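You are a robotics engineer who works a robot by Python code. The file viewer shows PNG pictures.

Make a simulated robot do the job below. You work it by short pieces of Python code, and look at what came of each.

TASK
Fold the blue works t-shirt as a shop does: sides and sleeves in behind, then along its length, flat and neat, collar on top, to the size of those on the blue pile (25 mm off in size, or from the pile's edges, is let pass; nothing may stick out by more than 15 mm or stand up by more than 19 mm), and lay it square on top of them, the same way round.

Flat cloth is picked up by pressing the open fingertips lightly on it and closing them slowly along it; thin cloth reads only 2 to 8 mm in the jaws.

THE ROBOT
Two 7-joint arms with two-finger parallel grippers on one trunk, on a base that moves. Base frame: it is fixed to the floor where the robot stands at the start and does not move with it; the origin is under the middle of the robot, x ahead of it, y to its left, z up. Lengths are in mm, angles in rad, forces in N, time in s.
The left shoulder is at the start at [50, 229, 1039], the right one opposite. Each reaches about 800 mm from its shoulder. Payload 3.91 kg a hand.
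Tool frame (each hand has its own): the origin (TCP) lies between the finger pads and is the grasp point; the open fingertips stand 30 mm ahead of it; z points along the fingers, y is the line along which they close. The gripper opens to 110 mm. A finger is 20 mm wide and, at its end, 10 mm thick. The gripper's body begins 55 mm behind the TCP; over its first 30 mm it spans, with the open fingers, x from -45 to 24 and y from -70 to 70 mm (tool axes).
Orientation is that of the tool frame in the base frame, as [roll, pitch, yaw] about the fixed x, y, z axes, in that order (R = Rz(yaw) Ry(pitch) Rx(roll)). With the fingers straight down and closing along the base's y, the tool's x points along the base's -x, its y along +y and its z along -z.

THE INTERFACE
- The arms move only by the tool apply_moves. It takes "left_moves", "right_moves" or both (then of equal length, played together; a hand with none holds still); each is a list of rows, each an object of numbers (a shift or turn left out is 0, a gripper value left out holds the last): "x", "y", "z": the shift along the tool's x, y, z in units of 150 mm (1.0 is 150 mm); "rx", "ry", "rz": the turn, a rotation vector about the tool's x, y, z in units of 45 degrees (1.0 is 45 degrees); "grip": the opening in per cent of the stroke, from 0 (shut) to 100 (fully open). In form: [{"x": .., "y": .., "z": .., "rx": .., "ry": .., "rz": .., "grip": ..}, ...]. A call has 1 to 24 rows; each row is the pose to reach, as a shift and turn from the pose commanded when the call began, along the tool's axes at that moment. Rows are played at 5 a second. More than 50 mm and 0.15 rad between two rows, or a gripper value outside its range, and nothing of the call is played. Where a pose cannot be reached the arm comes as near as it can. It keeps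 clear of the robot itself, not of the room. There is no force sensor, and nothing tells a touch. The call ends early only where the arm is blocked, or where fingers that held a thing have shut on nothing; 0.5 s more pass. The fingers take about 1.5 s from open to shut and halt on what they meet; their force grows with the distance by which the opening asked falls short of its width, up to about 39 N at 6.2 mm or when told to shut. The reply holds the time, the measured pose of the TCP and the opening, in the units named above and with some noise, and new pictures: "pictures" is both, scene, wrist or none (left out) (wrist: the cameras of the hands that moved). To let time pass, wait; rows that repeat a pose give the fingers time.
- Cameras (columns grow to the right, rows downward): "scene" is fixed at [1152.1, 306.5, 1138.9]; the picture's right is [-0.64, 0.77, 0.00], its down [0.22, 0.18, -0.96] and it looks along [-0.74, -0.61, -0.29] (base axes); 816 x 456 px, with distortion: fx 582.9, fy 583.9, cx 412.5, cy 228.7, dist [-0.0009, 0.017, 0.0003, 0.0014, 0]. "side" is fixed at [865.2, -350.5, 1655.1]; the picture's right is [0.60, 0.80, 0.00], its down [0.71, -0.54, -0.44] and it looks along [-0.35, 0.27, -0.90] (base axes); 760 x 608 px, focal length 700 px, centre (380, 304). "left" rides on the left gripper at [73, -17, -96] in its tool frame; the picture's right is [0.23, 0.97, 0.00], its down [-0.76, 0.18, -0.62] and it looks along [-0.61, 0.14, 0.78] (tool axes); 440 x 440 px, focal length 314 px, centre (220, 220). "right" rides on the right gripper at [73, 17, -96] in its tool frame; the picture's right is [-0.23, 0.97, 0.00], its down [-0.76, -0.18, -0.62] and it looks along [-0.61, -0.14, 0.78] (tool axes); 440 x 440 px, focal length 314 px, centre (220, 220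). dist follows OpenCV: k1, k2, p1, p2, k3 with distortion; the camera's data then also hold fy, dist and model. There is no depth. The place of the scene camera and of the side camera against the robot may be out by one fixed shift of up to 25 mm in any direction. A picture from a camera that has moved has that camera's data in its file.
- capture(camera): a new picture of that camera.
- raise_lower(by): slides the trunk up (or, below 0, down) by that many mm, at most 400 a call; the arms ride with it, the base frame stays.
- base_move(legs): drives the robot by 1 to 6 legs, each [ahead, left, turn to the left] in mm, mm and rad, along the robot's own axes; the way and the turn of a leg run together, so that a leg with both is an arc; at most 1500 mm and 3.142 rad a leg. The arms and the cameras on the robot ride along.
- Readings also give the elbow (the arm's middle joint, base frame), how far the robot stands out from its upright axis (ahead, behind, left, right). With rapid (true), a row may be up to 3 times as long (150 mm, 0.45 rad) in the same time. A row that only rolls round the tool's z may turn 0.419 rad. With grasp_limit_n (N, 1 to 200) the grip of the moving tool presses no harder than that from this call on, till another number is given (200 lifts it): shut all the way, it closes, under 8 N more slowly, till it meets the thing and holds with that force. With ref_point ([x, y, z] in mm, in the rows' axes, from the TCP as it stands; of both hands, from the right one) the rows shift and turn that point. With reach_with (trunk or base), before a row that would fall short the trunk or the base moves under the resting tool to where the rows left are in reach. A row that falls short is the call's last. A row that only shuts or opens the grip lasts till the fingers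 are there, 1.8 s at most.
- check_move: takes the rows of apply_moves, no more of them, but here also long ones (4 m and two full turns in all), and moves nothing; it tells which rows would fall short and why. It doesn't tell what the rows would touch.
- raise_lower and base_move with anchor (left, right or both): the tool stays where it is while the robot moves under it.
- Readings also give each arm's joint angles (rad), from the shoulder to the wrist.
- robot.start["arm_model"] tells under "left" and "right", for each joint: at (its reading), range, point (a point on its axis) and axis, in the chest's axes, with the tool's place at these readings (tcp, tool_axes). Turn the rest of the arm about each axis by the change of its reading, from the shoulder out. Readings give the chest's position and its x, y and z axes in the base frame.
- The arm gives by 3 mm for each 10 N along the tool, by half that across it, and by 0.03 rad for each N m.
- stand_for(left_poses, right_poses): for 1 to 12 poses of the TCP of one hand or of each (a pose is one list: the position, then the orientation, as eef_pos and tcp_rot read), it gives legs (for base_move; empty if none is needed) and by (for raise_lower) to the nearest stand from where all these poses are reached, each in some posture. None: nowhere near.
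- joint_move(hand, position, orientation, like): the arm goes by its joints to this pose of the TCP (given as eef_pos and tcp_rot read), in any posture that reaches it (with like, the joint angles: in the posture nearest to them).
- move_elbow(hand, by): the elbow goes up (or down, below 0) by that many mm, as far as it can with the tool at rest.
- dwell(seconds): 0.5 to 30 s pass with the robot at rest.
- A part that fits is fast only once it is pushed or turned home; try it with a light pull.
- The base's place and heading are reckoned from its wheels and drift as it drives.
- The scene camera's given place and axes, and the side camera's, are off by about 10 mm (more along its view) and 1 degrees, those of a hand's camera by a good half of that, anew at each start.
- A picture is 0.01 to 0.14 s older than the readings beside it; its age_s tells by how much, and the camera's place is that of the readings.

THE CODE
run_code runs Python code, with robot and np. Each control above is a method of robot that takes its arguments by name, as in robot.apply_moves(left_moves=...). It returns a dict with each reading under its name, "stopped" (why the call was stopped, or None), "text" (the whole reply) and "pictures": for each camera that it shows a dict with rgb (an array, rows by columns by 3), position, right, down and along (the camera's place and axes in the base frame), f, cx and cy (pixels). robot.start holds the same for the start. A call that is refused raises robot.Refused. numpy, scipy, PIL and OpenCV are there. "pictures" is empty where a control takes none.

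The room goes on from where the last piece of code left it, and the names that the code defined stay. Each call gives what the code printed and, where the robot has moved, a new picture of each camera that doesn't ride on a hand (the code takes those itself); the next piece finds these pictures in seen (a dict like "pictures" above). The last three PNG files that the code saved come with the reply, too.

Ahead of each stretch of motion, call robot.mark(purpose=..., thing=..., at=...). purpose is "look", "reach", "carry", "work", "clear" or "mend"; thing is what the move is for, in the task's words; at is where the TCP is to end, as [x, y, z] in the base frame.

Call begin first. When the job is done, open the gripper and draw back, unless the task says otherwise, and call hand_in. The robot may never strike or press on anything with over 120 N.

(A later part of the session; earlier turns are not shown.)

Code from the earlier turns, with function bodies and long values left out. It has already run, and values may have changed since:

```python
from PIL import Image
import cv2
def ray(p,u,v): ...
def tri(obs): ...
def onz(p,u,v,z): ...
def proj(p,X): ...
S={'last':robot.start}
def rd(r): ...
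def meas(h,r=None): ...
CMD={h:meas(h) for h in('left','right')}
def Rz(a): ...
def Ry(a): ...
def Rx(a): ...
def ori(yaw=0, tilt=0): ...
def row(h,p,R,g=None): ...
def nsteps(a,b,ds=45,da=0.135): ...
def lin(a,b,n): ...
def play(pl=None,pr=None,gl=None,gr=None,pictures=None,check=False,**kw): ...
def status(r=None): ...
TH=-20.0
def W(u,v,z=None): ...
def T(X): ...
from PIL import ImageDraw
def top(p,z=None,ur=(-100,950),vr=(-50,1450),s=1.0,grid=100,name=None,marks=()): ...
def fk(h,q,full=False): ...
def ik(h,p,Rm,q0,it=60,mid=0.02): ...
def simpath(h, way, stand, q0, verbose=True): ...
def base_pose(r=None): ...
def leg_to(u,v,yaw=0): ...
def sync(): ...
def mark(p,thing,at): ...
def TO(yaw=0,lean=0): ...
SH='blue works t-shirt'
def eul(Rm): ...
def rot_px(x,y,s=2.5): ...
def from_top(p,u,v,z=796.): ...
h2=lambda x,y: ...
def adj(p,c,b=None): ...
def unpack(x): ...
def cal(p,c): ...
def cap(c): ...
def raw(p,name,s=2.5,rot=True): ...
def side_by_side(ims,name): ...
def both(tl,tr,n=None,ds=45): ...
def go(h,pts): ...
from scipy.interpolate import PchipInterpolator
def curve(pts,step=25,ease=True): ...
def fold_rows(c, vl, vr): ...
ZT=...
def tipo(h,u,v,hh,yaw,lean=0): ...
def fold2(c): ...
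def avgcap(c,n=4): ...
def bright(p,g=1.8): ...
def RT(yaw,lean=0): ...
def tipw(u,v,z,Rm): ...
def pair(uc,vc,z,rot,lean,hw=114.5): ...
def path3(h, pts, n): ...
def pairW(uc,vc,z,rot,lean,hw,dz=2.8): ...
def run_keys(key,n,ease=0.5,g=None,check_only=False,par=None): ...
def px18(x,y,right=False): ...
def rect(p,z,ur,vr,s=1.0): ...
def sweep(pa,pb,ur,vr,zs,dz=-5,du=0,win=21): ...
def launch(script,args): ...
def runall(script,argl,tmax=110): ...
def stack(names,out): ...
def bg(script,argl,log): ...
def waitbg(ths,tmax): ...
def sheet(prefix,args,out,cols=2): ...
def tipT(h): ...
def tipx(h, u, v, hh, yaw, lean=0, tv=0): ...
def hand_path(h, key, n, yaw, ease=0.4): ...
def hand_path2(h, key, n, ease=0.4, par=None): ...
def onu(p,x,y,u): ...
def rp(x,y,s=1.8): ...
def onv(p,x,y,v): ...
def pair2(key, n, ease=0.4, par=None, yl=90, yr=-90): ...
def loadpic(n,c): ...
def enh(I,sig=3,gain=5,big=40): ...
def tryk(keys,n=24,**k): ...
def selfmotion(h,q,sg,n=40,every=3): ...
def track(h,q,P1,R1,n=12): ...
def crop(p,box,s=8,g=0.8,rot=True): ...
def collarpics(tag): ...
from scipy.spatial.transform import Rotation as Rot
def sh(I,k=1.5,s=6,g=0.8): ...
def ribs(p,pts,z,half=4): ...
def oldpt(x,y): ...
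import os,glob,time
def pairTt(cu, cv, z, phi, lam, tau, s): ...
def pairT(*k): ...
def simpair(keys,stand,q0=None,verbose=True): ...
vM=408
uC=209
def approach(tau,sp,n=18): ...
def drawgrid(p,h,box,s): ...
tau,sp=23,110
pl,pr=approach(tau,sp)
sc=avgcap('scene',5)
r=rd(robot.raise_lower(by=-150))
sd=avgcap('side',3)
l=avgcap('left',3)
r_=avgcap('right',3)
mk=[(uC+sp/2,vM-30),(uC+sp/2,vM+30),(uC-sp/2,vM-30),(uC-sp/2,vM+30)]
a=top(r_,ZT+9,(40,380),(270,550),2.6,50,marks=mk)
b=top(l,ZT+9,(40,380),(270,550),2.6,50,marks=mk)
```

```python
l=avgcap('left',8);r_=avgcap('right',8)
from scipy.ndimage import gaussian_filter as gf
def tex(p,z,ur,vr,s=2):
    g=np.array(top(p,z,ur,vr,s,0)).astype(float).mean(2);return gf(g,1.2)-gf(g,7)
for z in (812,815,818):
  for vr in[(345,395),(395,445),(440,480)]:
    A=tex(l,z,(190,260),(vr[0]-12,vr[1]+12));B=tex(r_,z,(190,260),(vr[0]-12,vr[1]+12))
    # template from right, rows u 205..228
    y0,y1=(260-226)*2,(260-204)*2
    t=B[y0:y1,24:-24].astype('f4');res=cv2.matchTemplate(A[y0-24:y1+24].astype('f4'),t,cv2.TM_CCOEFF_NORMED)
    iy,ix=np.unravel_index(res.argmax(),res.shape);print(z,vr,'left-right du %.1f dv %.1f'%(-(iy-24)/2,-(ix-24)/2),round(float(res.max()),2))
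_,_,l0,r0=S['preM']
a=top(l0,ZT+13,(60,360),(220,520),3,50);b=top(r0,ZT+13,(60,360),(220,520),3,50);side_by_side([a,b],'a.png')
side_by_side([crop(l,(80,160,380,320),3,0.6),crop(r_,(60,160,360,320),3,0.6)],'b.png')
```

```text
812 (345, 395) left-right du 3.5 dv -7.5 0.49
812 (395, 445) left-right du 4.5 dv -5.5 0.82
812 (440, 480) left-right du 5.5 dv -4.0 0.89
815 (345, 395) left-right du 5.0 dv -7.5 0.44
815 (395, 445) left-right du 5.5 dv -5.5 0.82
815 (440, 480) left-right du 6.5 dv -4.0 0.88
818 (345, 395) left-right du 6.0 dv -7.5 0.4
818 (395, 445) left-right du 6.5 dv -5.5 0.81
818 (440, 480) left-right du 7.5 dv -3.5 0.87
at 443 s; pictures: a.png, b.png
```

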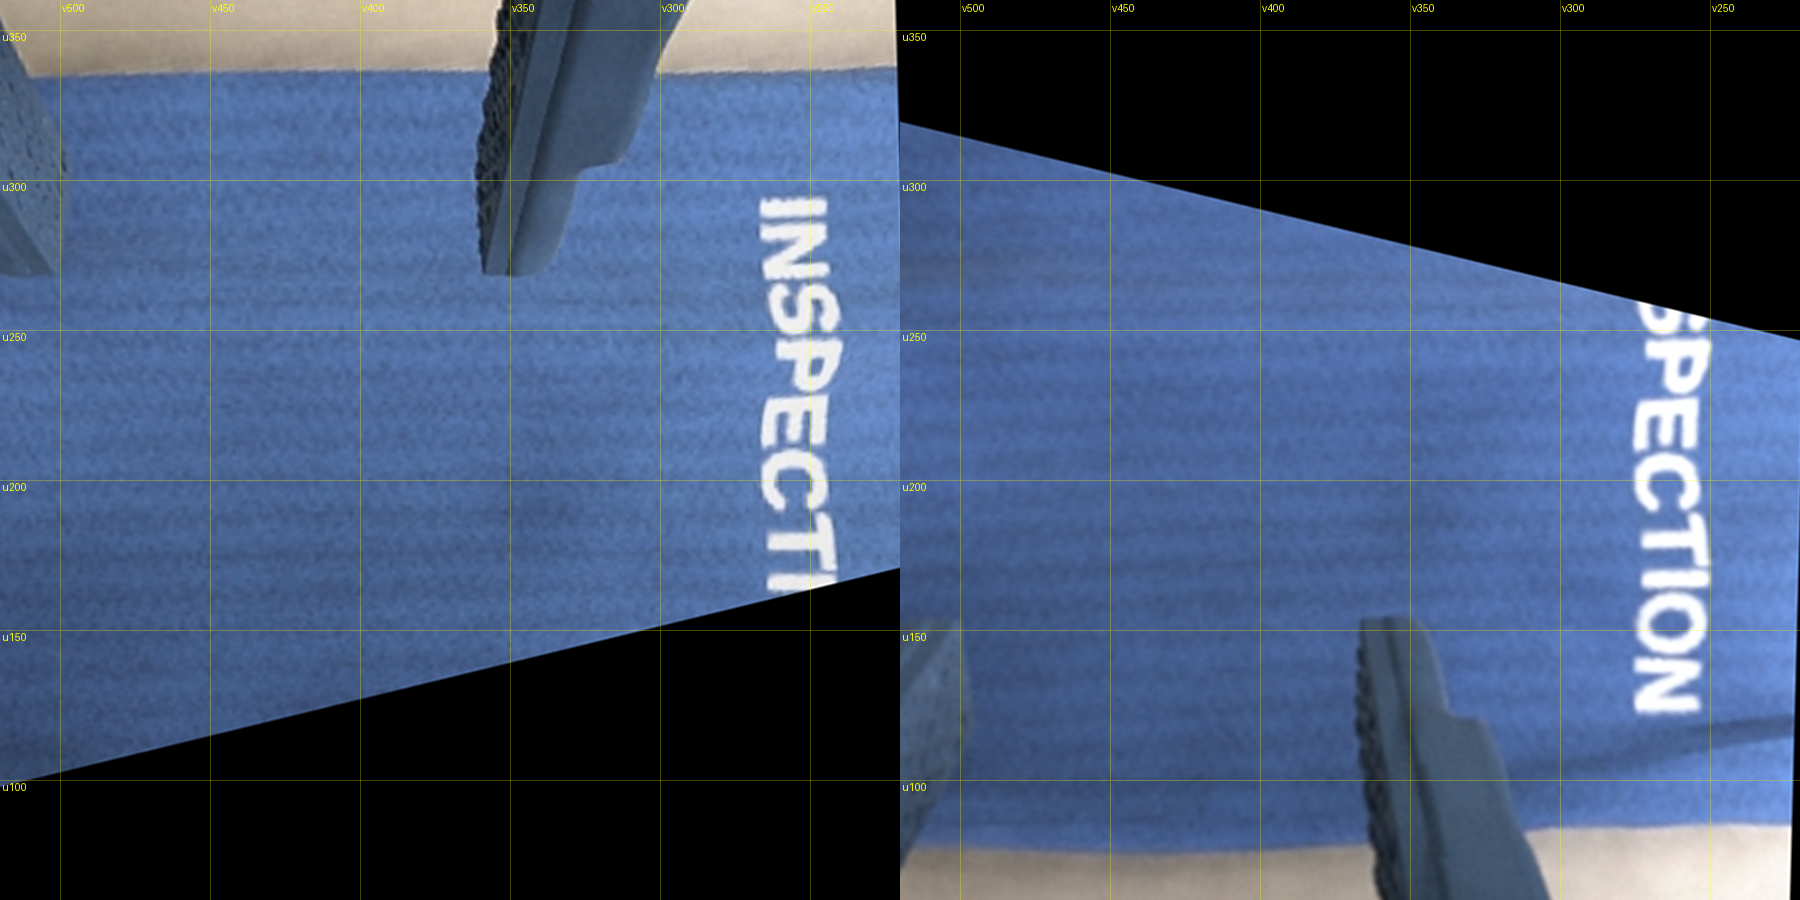

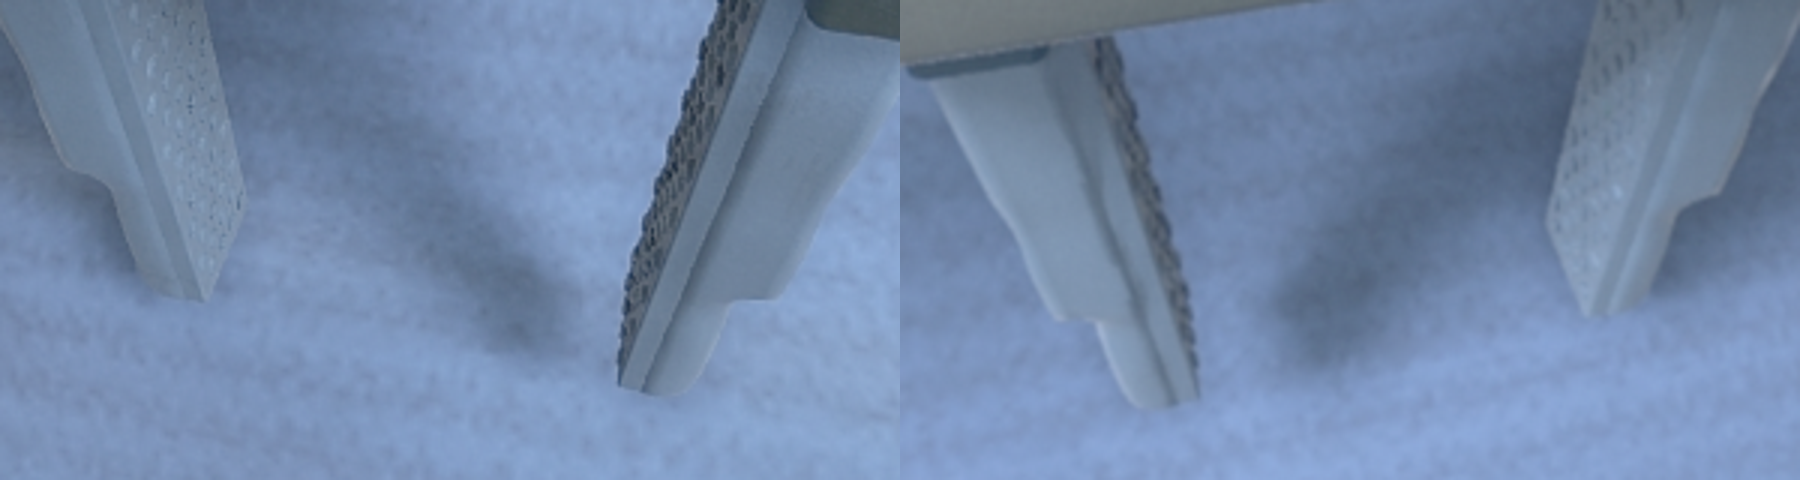

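```python
uL,vL,uR,vR=262.5,407,153,410
def pm(hl,hr): return tipx('left',uL,vL,hl,0,-tau,0),tipx('right',uR,vR,hr,-180,tau,0)
seq=[pm(h,h) for h in (31,21,12,6.5,3.5,2.5)]
r=play([s[0] for s in seq],[s[1] for s in seq],55,55);status()
for h in('left','right'):
    p,Rm=meas(h);print(h,'tip',T(p+30*Rm[:,2]),'err along tool',Rm.T@(p-CMD[h][0]))
l=avgcap('left',2);r_=avgcap('right',2)
side_by_side([raw(l,None,1.8),raw(r_,None,1.8)],'b.png')
```

```text
left [ 799.4 -172.8  839.9] err [ 0.5 -0.5  3.8] ang 0.005 grip 60.8 q [1.421, 0.126, -1.7, 0.827, -1.319, 1.669, -2.447] elb [710.0, 48.0, 1076.9]
right [ 674.2 -123.8  833.1] err [-0.8  0.2  2.3] ang 0.007 grip 60.5 q [1.178, 0.054, -1.604, 1.782, -2.365, 1.656, 1.707] elb [528.8, -389.8, 1006.0]
t 444.2 base [289.4, -60.9, -0.35] chest [288.8, -62.0, 1125.4]
left tip [263.2 406.7 812.3] err along tool [ 0.9 -0.3 -3.7]
right tip [152.3 410.1 805.5] err along tool [ 0.1  0.  -2.4]
at 444 s; pictures: scene, side, b.png
```

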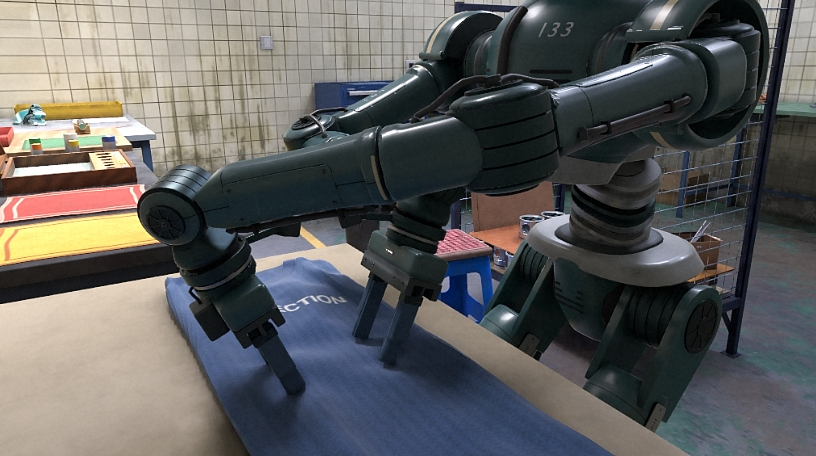

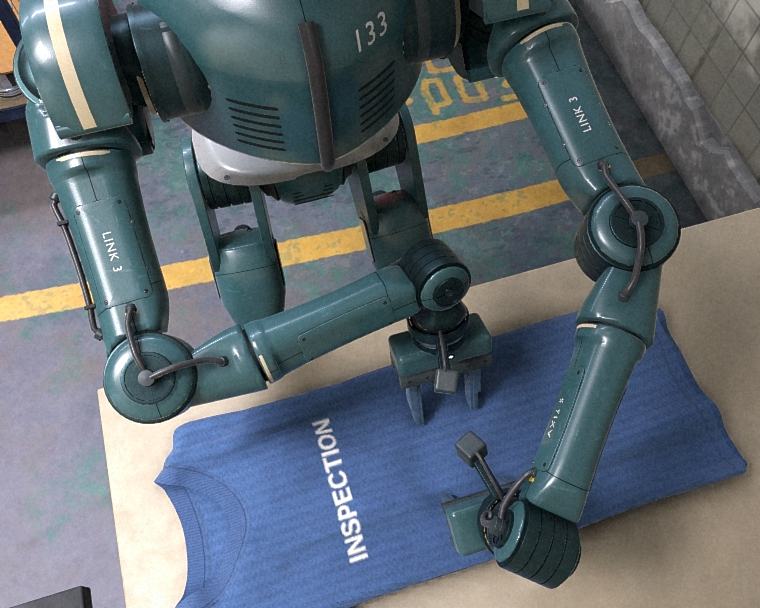

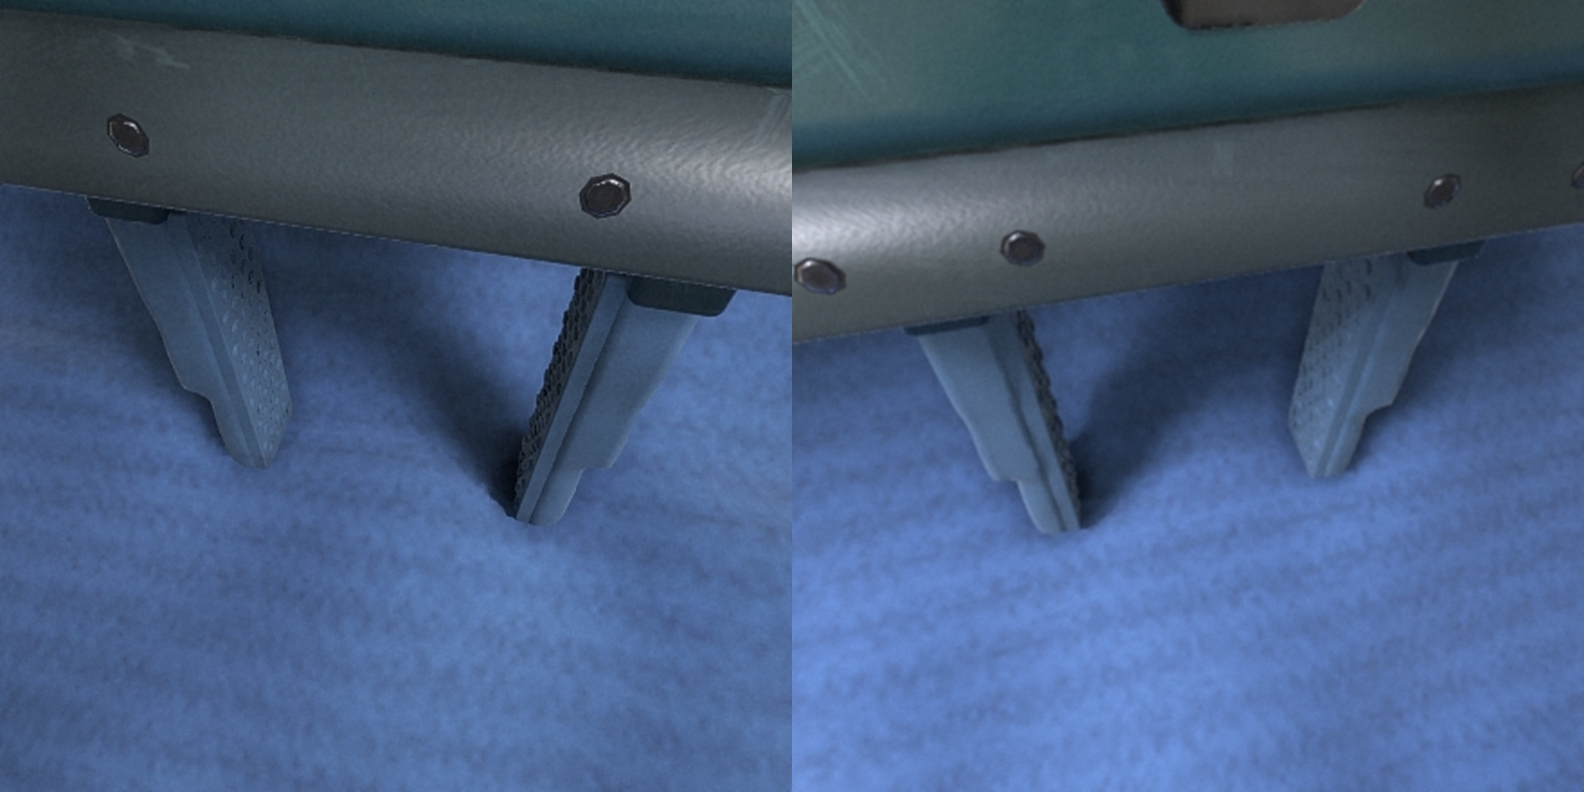

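```python
a,b=pm(2.5,2.0)
G=[49,43,37,31,25,19,14,0,0,0]
r=play([a]*len(G),[b]*len(G),G,G);status()
l=avgcap('left',2);r_=avgcap('right',2);sd=avgcap('side',3);sc=avgcap('scene',3)
side_by_side([raw(l,None,1.8),raw(r_,None,1.8)],'b.png')
crop(sc,(150,240,630,456),3.5,0.7,False).save('a.png')
```

```text
left [ 798.9 -172.7  840.1] err [ 0.  -0.4  4. ] ang 0.006 grip 8.6 q [1.422, 0.133, -1.7, 0.84, -1.319, 1.665, -2.44] elb [710.0, 49.9, 1076.9]
right [ 674.4 -122.8  833.2] err [-0.6  1.2  2.9] ang 0.008 grip 7.4 q [1.182, 0.049, -1.606, 1.78, -2.367, 1.66, 1.703] elb [528.8, -389.1, 1006.1]
t 452.7 base [289.4, -60.9, -0.35] chest [288.9, -61.9, 1125.2]
at 453 s; pictures: scene, side, b.png, a.png
```

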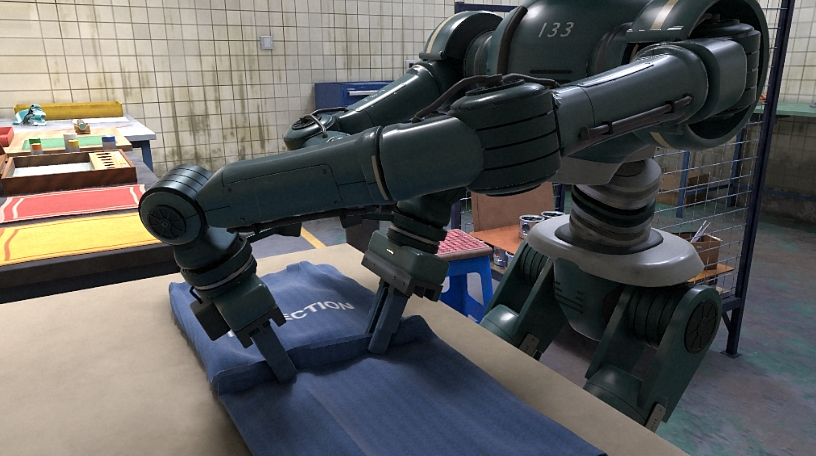

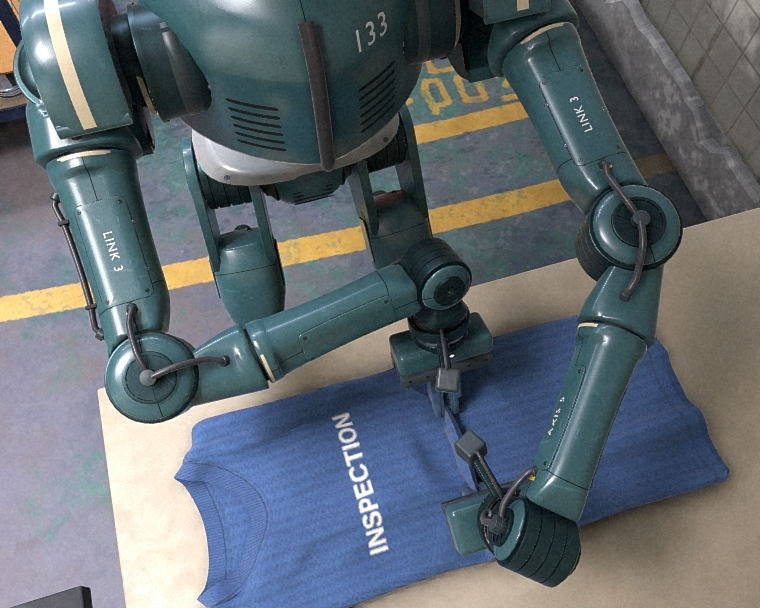

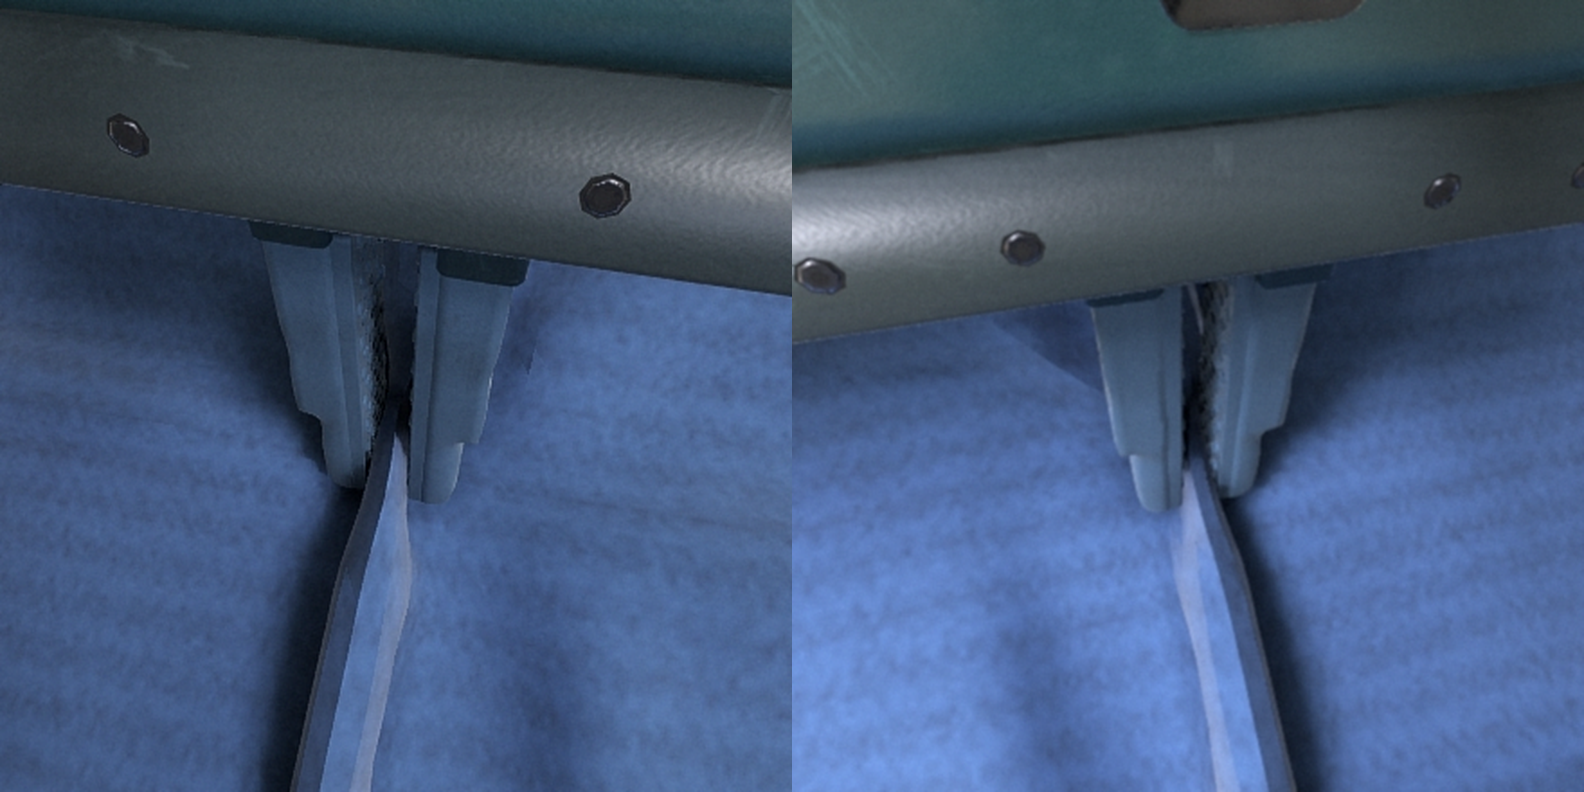

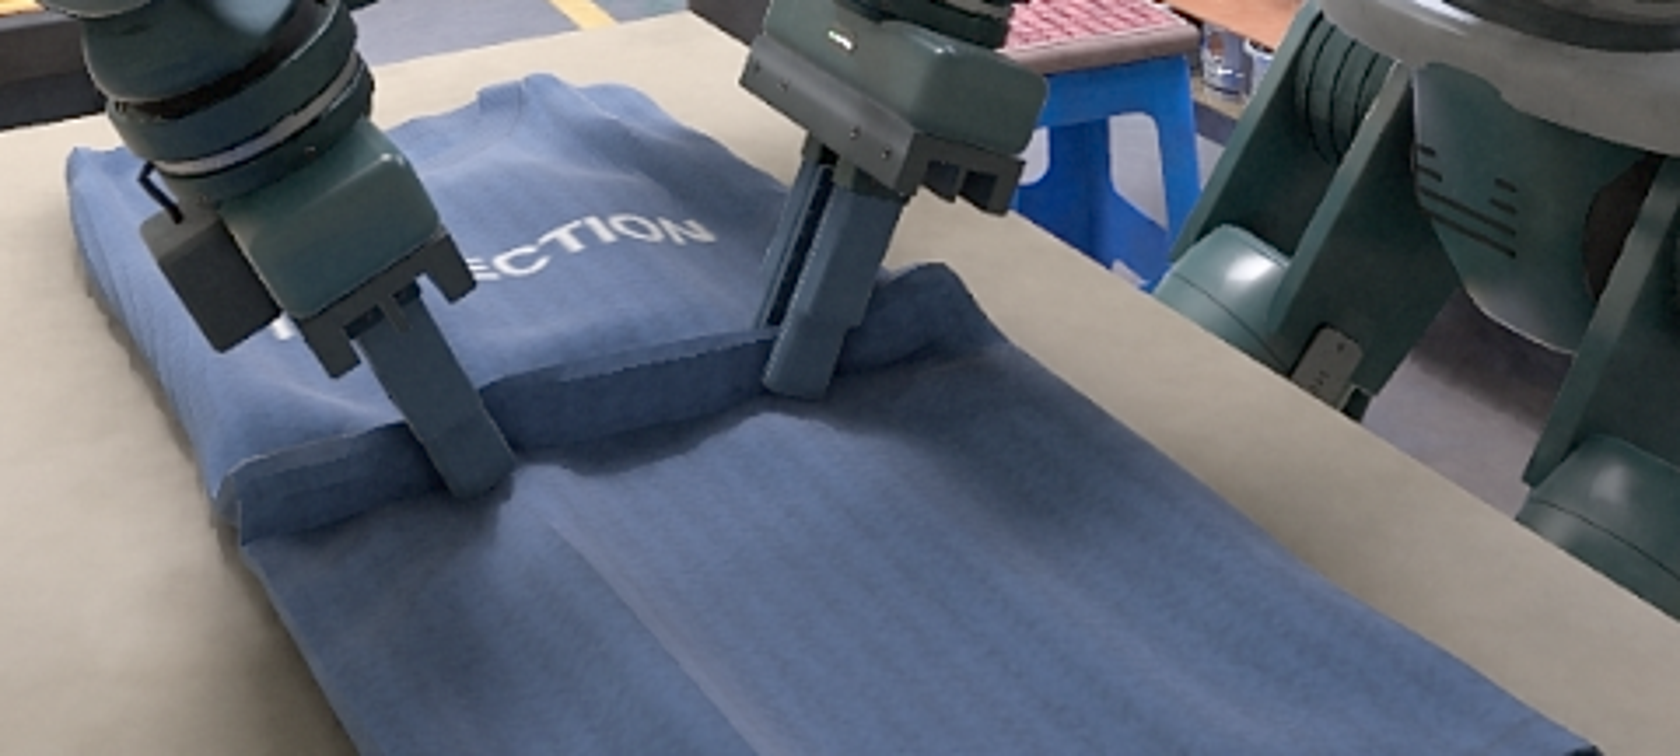

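```python
mark('work',SH,W(210,408,1200))
r=rd(robot.raise_lower(by=150));print(r['stopped']);sync();status()
for h in('left','right'):
    p,Rm=meas(h);print(h,'tip',T(p+30*Rm[:,2]))
l=avgcap('left',2);r_=avgcap('right',2);sd=avgcap('side',3);sc=avgcap('scene',3)
side_by_side([raw(l,None,1.5),raw(r_,None,1.5)],'b.png')
crop(sc,(130,150,610,456),3.2,0.65,False).save('a.png')
```

```text
None
left [ 799.2 -172.4  984.9] err [0. 0. 0.] ang 0.0 grip 7.8 q [1.415, 0.129, -1.703, 0.834, -1.323, 1.66, -2.443] elb [709.9, 49.0, 1224.8]
right [ 674.6 -124.2  978.7] err [0. 0. 0.] ang 0.0 grip 7.0 q [1.175, 0.051, -1.611, 1.773, -2.37, 1.655, 1.702] elb [528.1, -389.0, 1155.0]
t 455.0 base [289.4, -60.9, -0.35] chest [290.2, -62.3, 1275.2]
left tip [262.9 407.  957.3]
right tip [152.7 409.6 951.1]
at 455 s; pictures: scene, side, b.png, a.png
```

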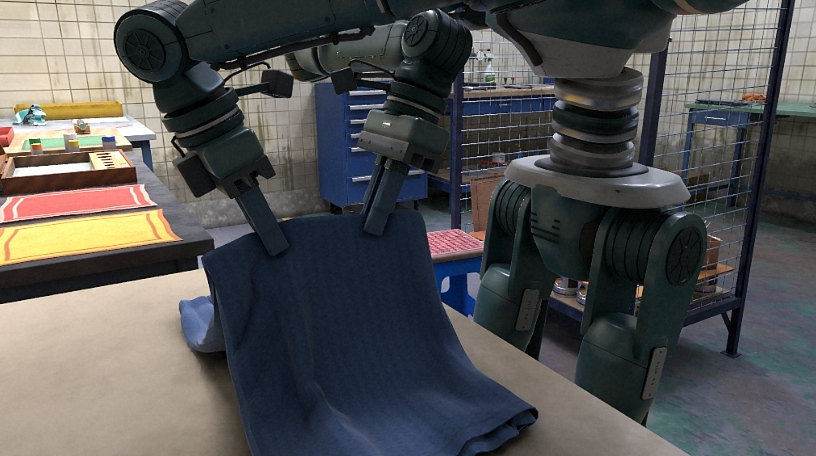

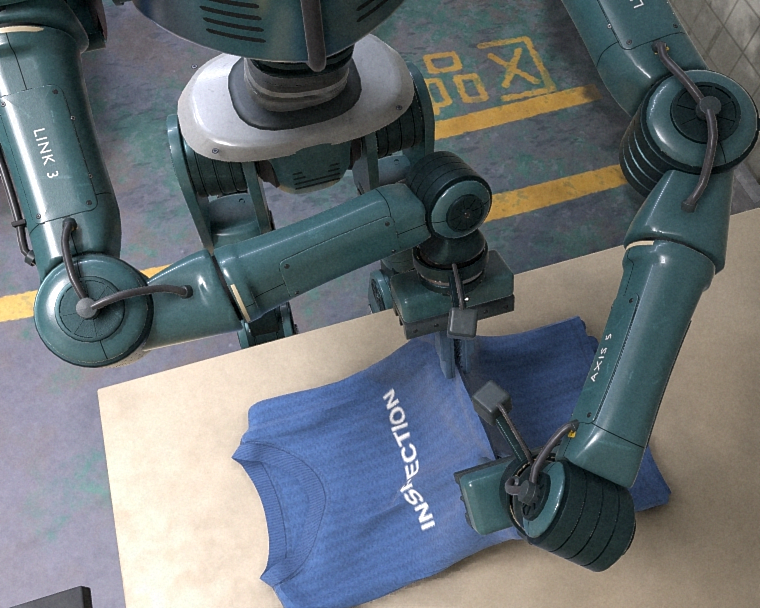

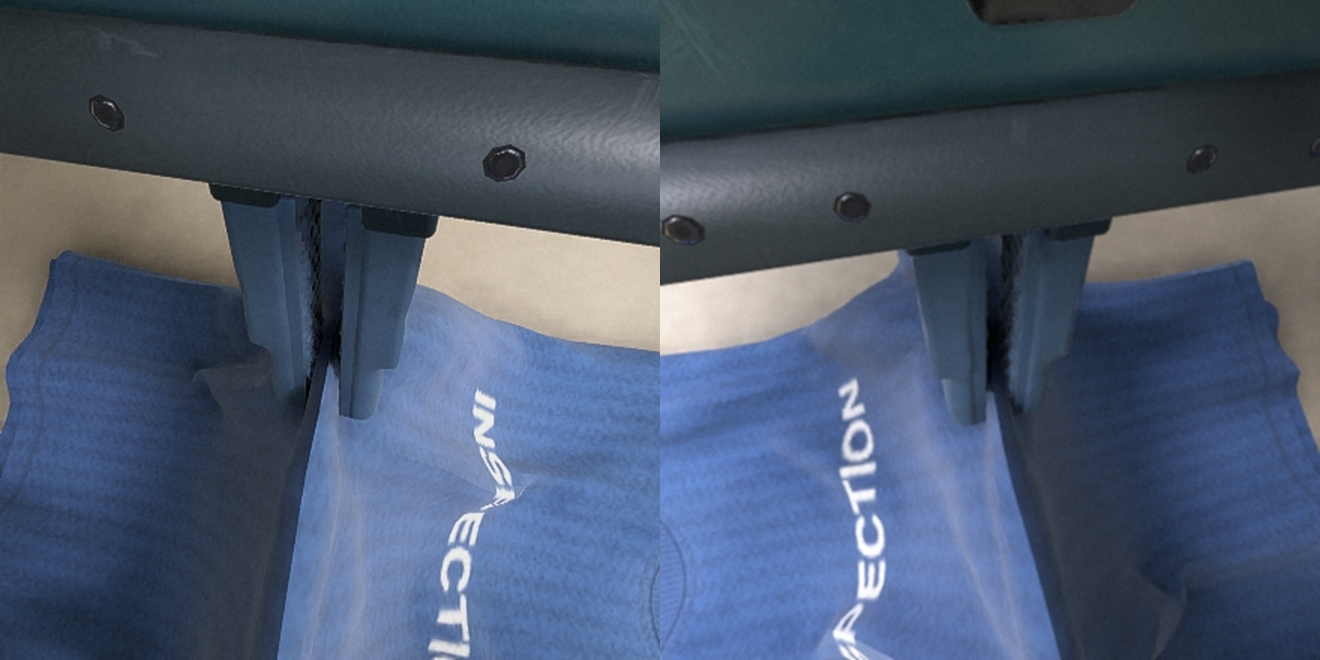

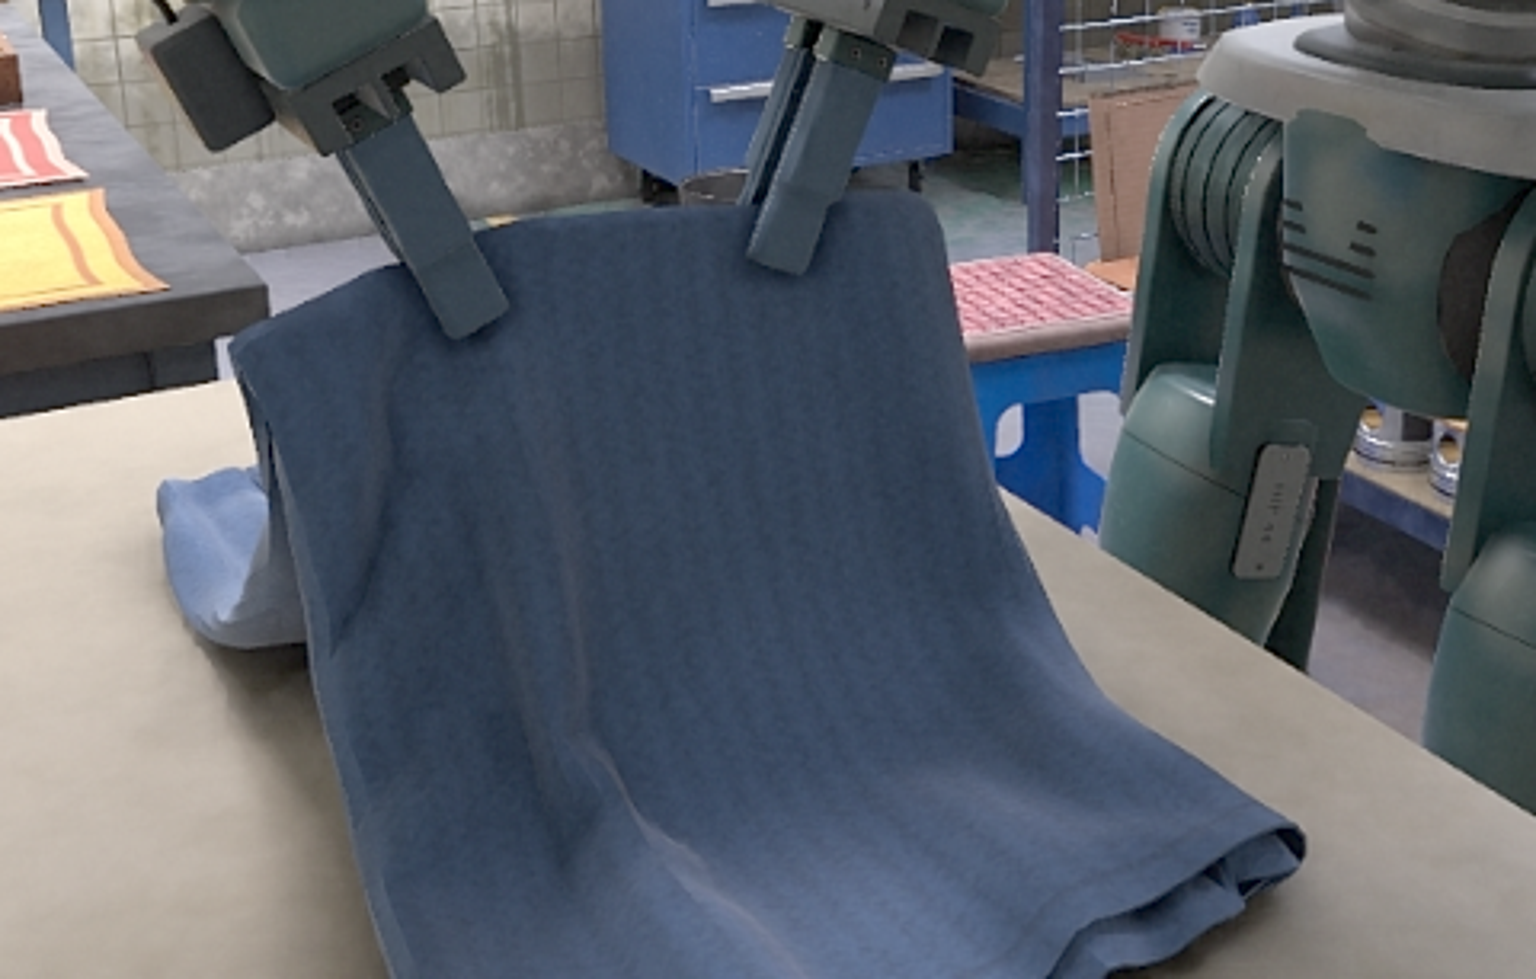

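```python
def pair_path(keys,n,ease=0.5,par=None,e1=None):
    # keys: cu,cv,z,phi,lam,tau,s ; position offsets fade from the present ones to e1 (table frame, per hand)
    K=np.array(keys,float)
    d=np.r_[0,np.cumsum(np.sqrt((np.diff(K[:,:3],axis=0)**2).sum(1)+(3.5*np.diff(K[:,3]))**2+(2*np.diff(K[:,4]))**2)+1e-6)] if par is None else np.array(par,float)
    t=np.arange(1,n+1)/n;t=(1-ease)*t+ease*(1-np.cos(np.pi*t))/2
    KK=PchipInterpolator(d,K)(t*d[-1]);p0=pairT(*K[0]);out=[[],[]]
    for i,h in enumerate(('left','right')):
        e0=CMD[h][0]-p0[i][0];ee=e0 if e1 is None else Rz(TH)@np.array(e1[i],float)
        dR=Rot.from_matrix(CMD[h][1]@p0[i][1].T).as_rotvec()
        for k,tt in zip(KK,t):
            p,Rm=pairT(*k)[i];out[i].append((p+e0*(1-tt)+ee*tt,Rot.from_rotvec(dR*(1-tt)).as_matrix()@Rm))
    return out
k0=(207.8,408.3,954,-90,0,tau,110)
print([np.round(Rz(-TH)@(CMD[h][0]-pairT(*k0)[i][0]),1) for i,h in enumerate(('left','right'))])
kL=[k0,(205,408,1040,-90,0,tau,110),(198,408,1110,-86,0,tau,110),(196,408,1150,-76,1,tau,110),(200,406,1178,-60,4,tau,109.5)]
pl,pr=pair_path(kL,18,0.6,e1=[(0.5,-1,0),(-0.5,1,0)])
t=play(pl,pr,0,0,check=True);print(t)
if 'fall short' not in t:
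    r=play(pl,pr,0,0);status()
    robot.dwell(seconds=0.5) if False else None
    l=avgcap('left',2);r_=avgcap('right',2);sd=avgcap('side',3);sc=avgcap('scene',3)
    side_by_side([raw(l,None,1.5),raw(r_,None,1.5)],'b.png')
    crop(sc,(130,0,560,400),2.6,0.6,False).save('a.png')
```

```text
[array([ 0. , -1.3,  0.3]), array([-0.1,  1.4, -0.6])]
every row is in reach
left [ 793.7 -136.2 1209.5] err [-0.4 -0.6  1. ] ang 0.009 grip 7.4 q [1.74, 0.443, -1.494, 1.21, -1.066, 1.794, -1.763] elb [722.0, 146.1, 1324.9]
right [ 663.4 -156.8 1203.7] err [ 0.5 -0.4  0.5] ang 0.002 grip 7.0 q [1.714, 0.227, -1.356, 1.965, -1.749, 1.667, 1.178] elb [525.0, -446.0, 1322.1]
t 459.2 base [289.4, -60.9, -0.35] chest [290.4, -62.4, 1274.5]
at 461 s; pictures: scene, side, b.png, a.png
```

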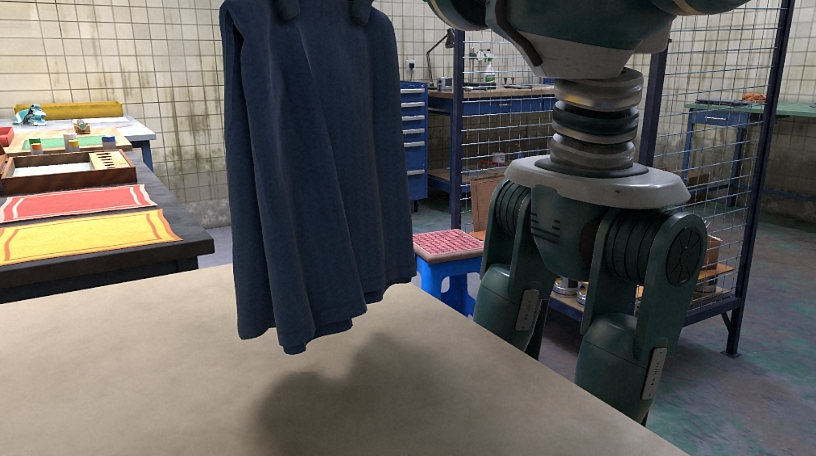

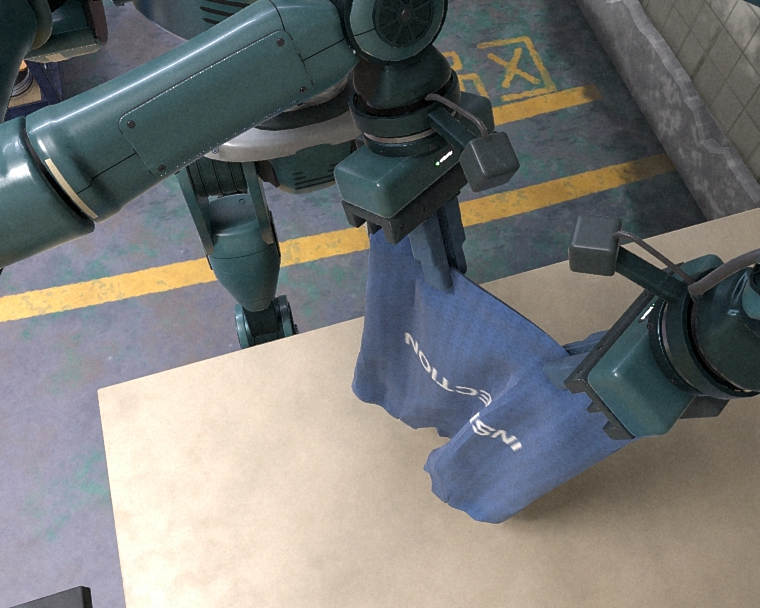

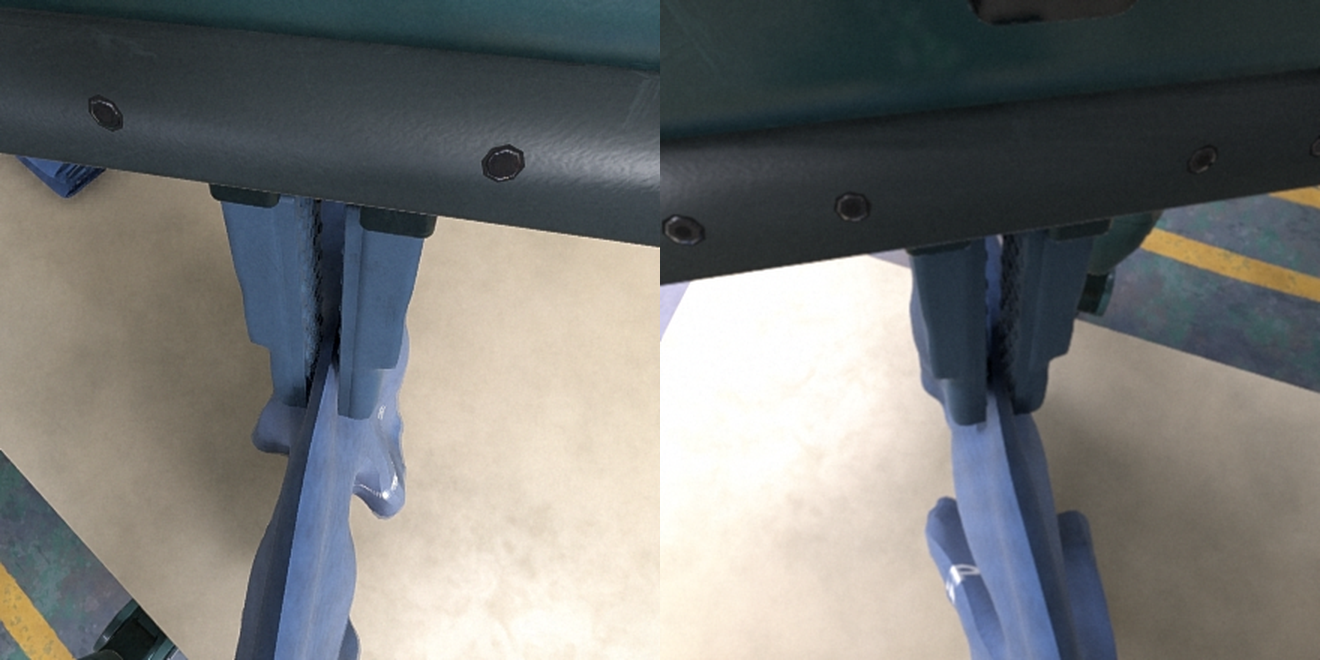

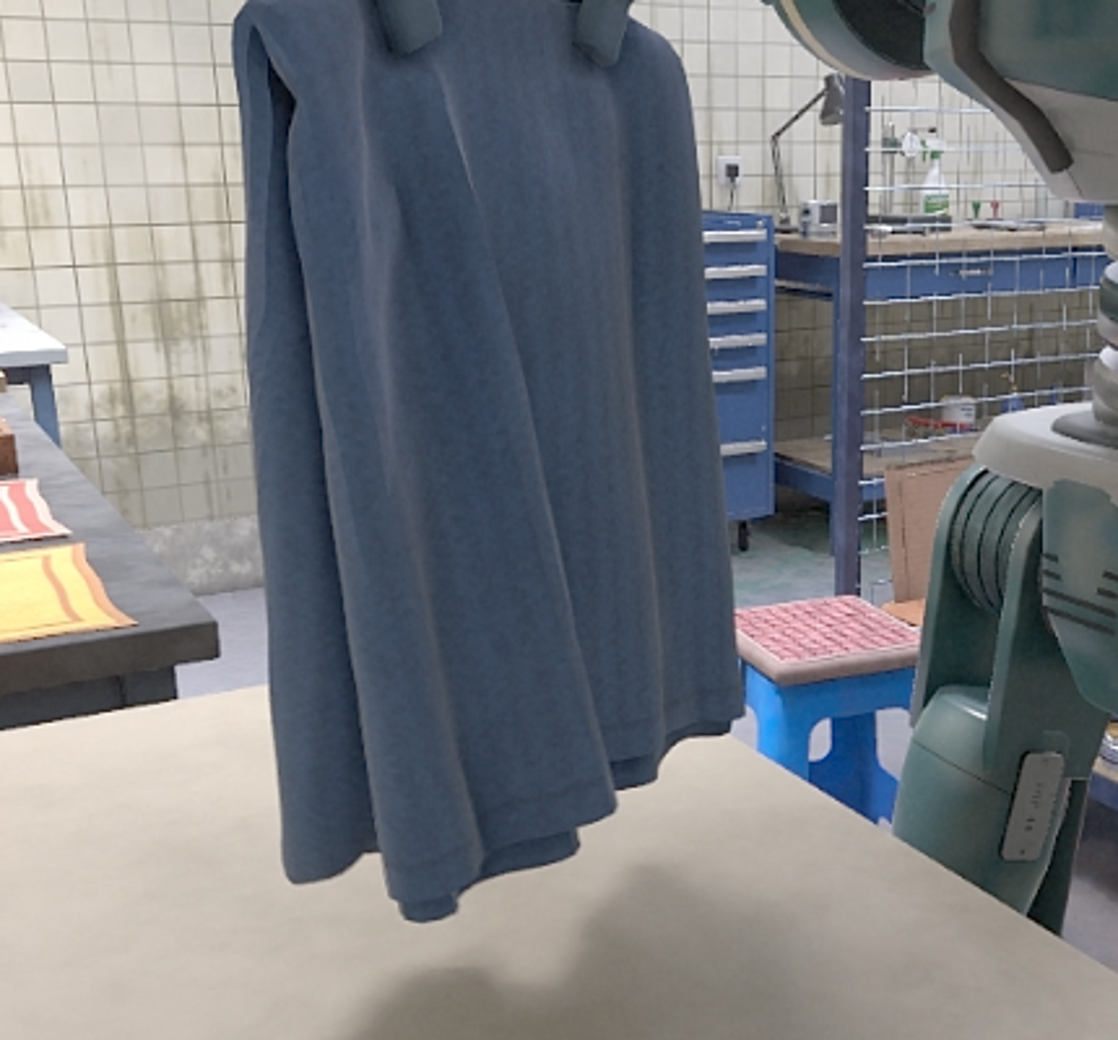

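```python
mark('carry',SH,W(260,1014,900))
kT=[kL[-1],(212,400,1200,-38,11,tau,109),(232,392,1218,-16,22,tau,108),(250,388,1228,0,30,tau,108)]
pl,pr=pair_path(kT,14,0.8,e1=[(2,0,0),(-2,0,0)])
t=play(pl,pr,0,0,check=True);print(t)
if 'fall short' not in t:
    r=play(pl,pr,0,0);status()
    time.sleep(1.0)
    l=avgcap('left',2);r_=avgcap('right',2);sd=avgcap('side',3);sc=avgcap('scene',3)
    S['hang']=(sd,sc,l,r_)
    side_by_side([raw(l,None,1.5),raw(r_,None,1.5)],'b.png')
    side_by_side([crop(sc,(130,0,460,340),2.8,0.6,False),crop(sd,(250,300,620,608),2.8,0.6,False)],'a.png')
```

```text
every row is in reach
left [ 780.8 -117.3 1255.7] err [-0.2 -1.2  0.8] ang 0.006 grip 7.0 q [1.92, 0.862, -1.546, 1.974, -1.525, 1.161, -0.501] elb [682.9, 274.0, 1350.1]
right [ 732.2 -238.5 1250.7] err [-0.1 -0.2  1.1] ang 0.01 grip 7.0 q [1.679, 0.527, -1.279, 1.897, -1.775, 1.356, -0.279] elb [469.0, -519.9, 1310.9]
t 464.9 base [289.4, -60.9, -0.35] chest [290.4, -62.4, 1274.9]
at 468 s; pictures: scene, side, b.png, a.png
```

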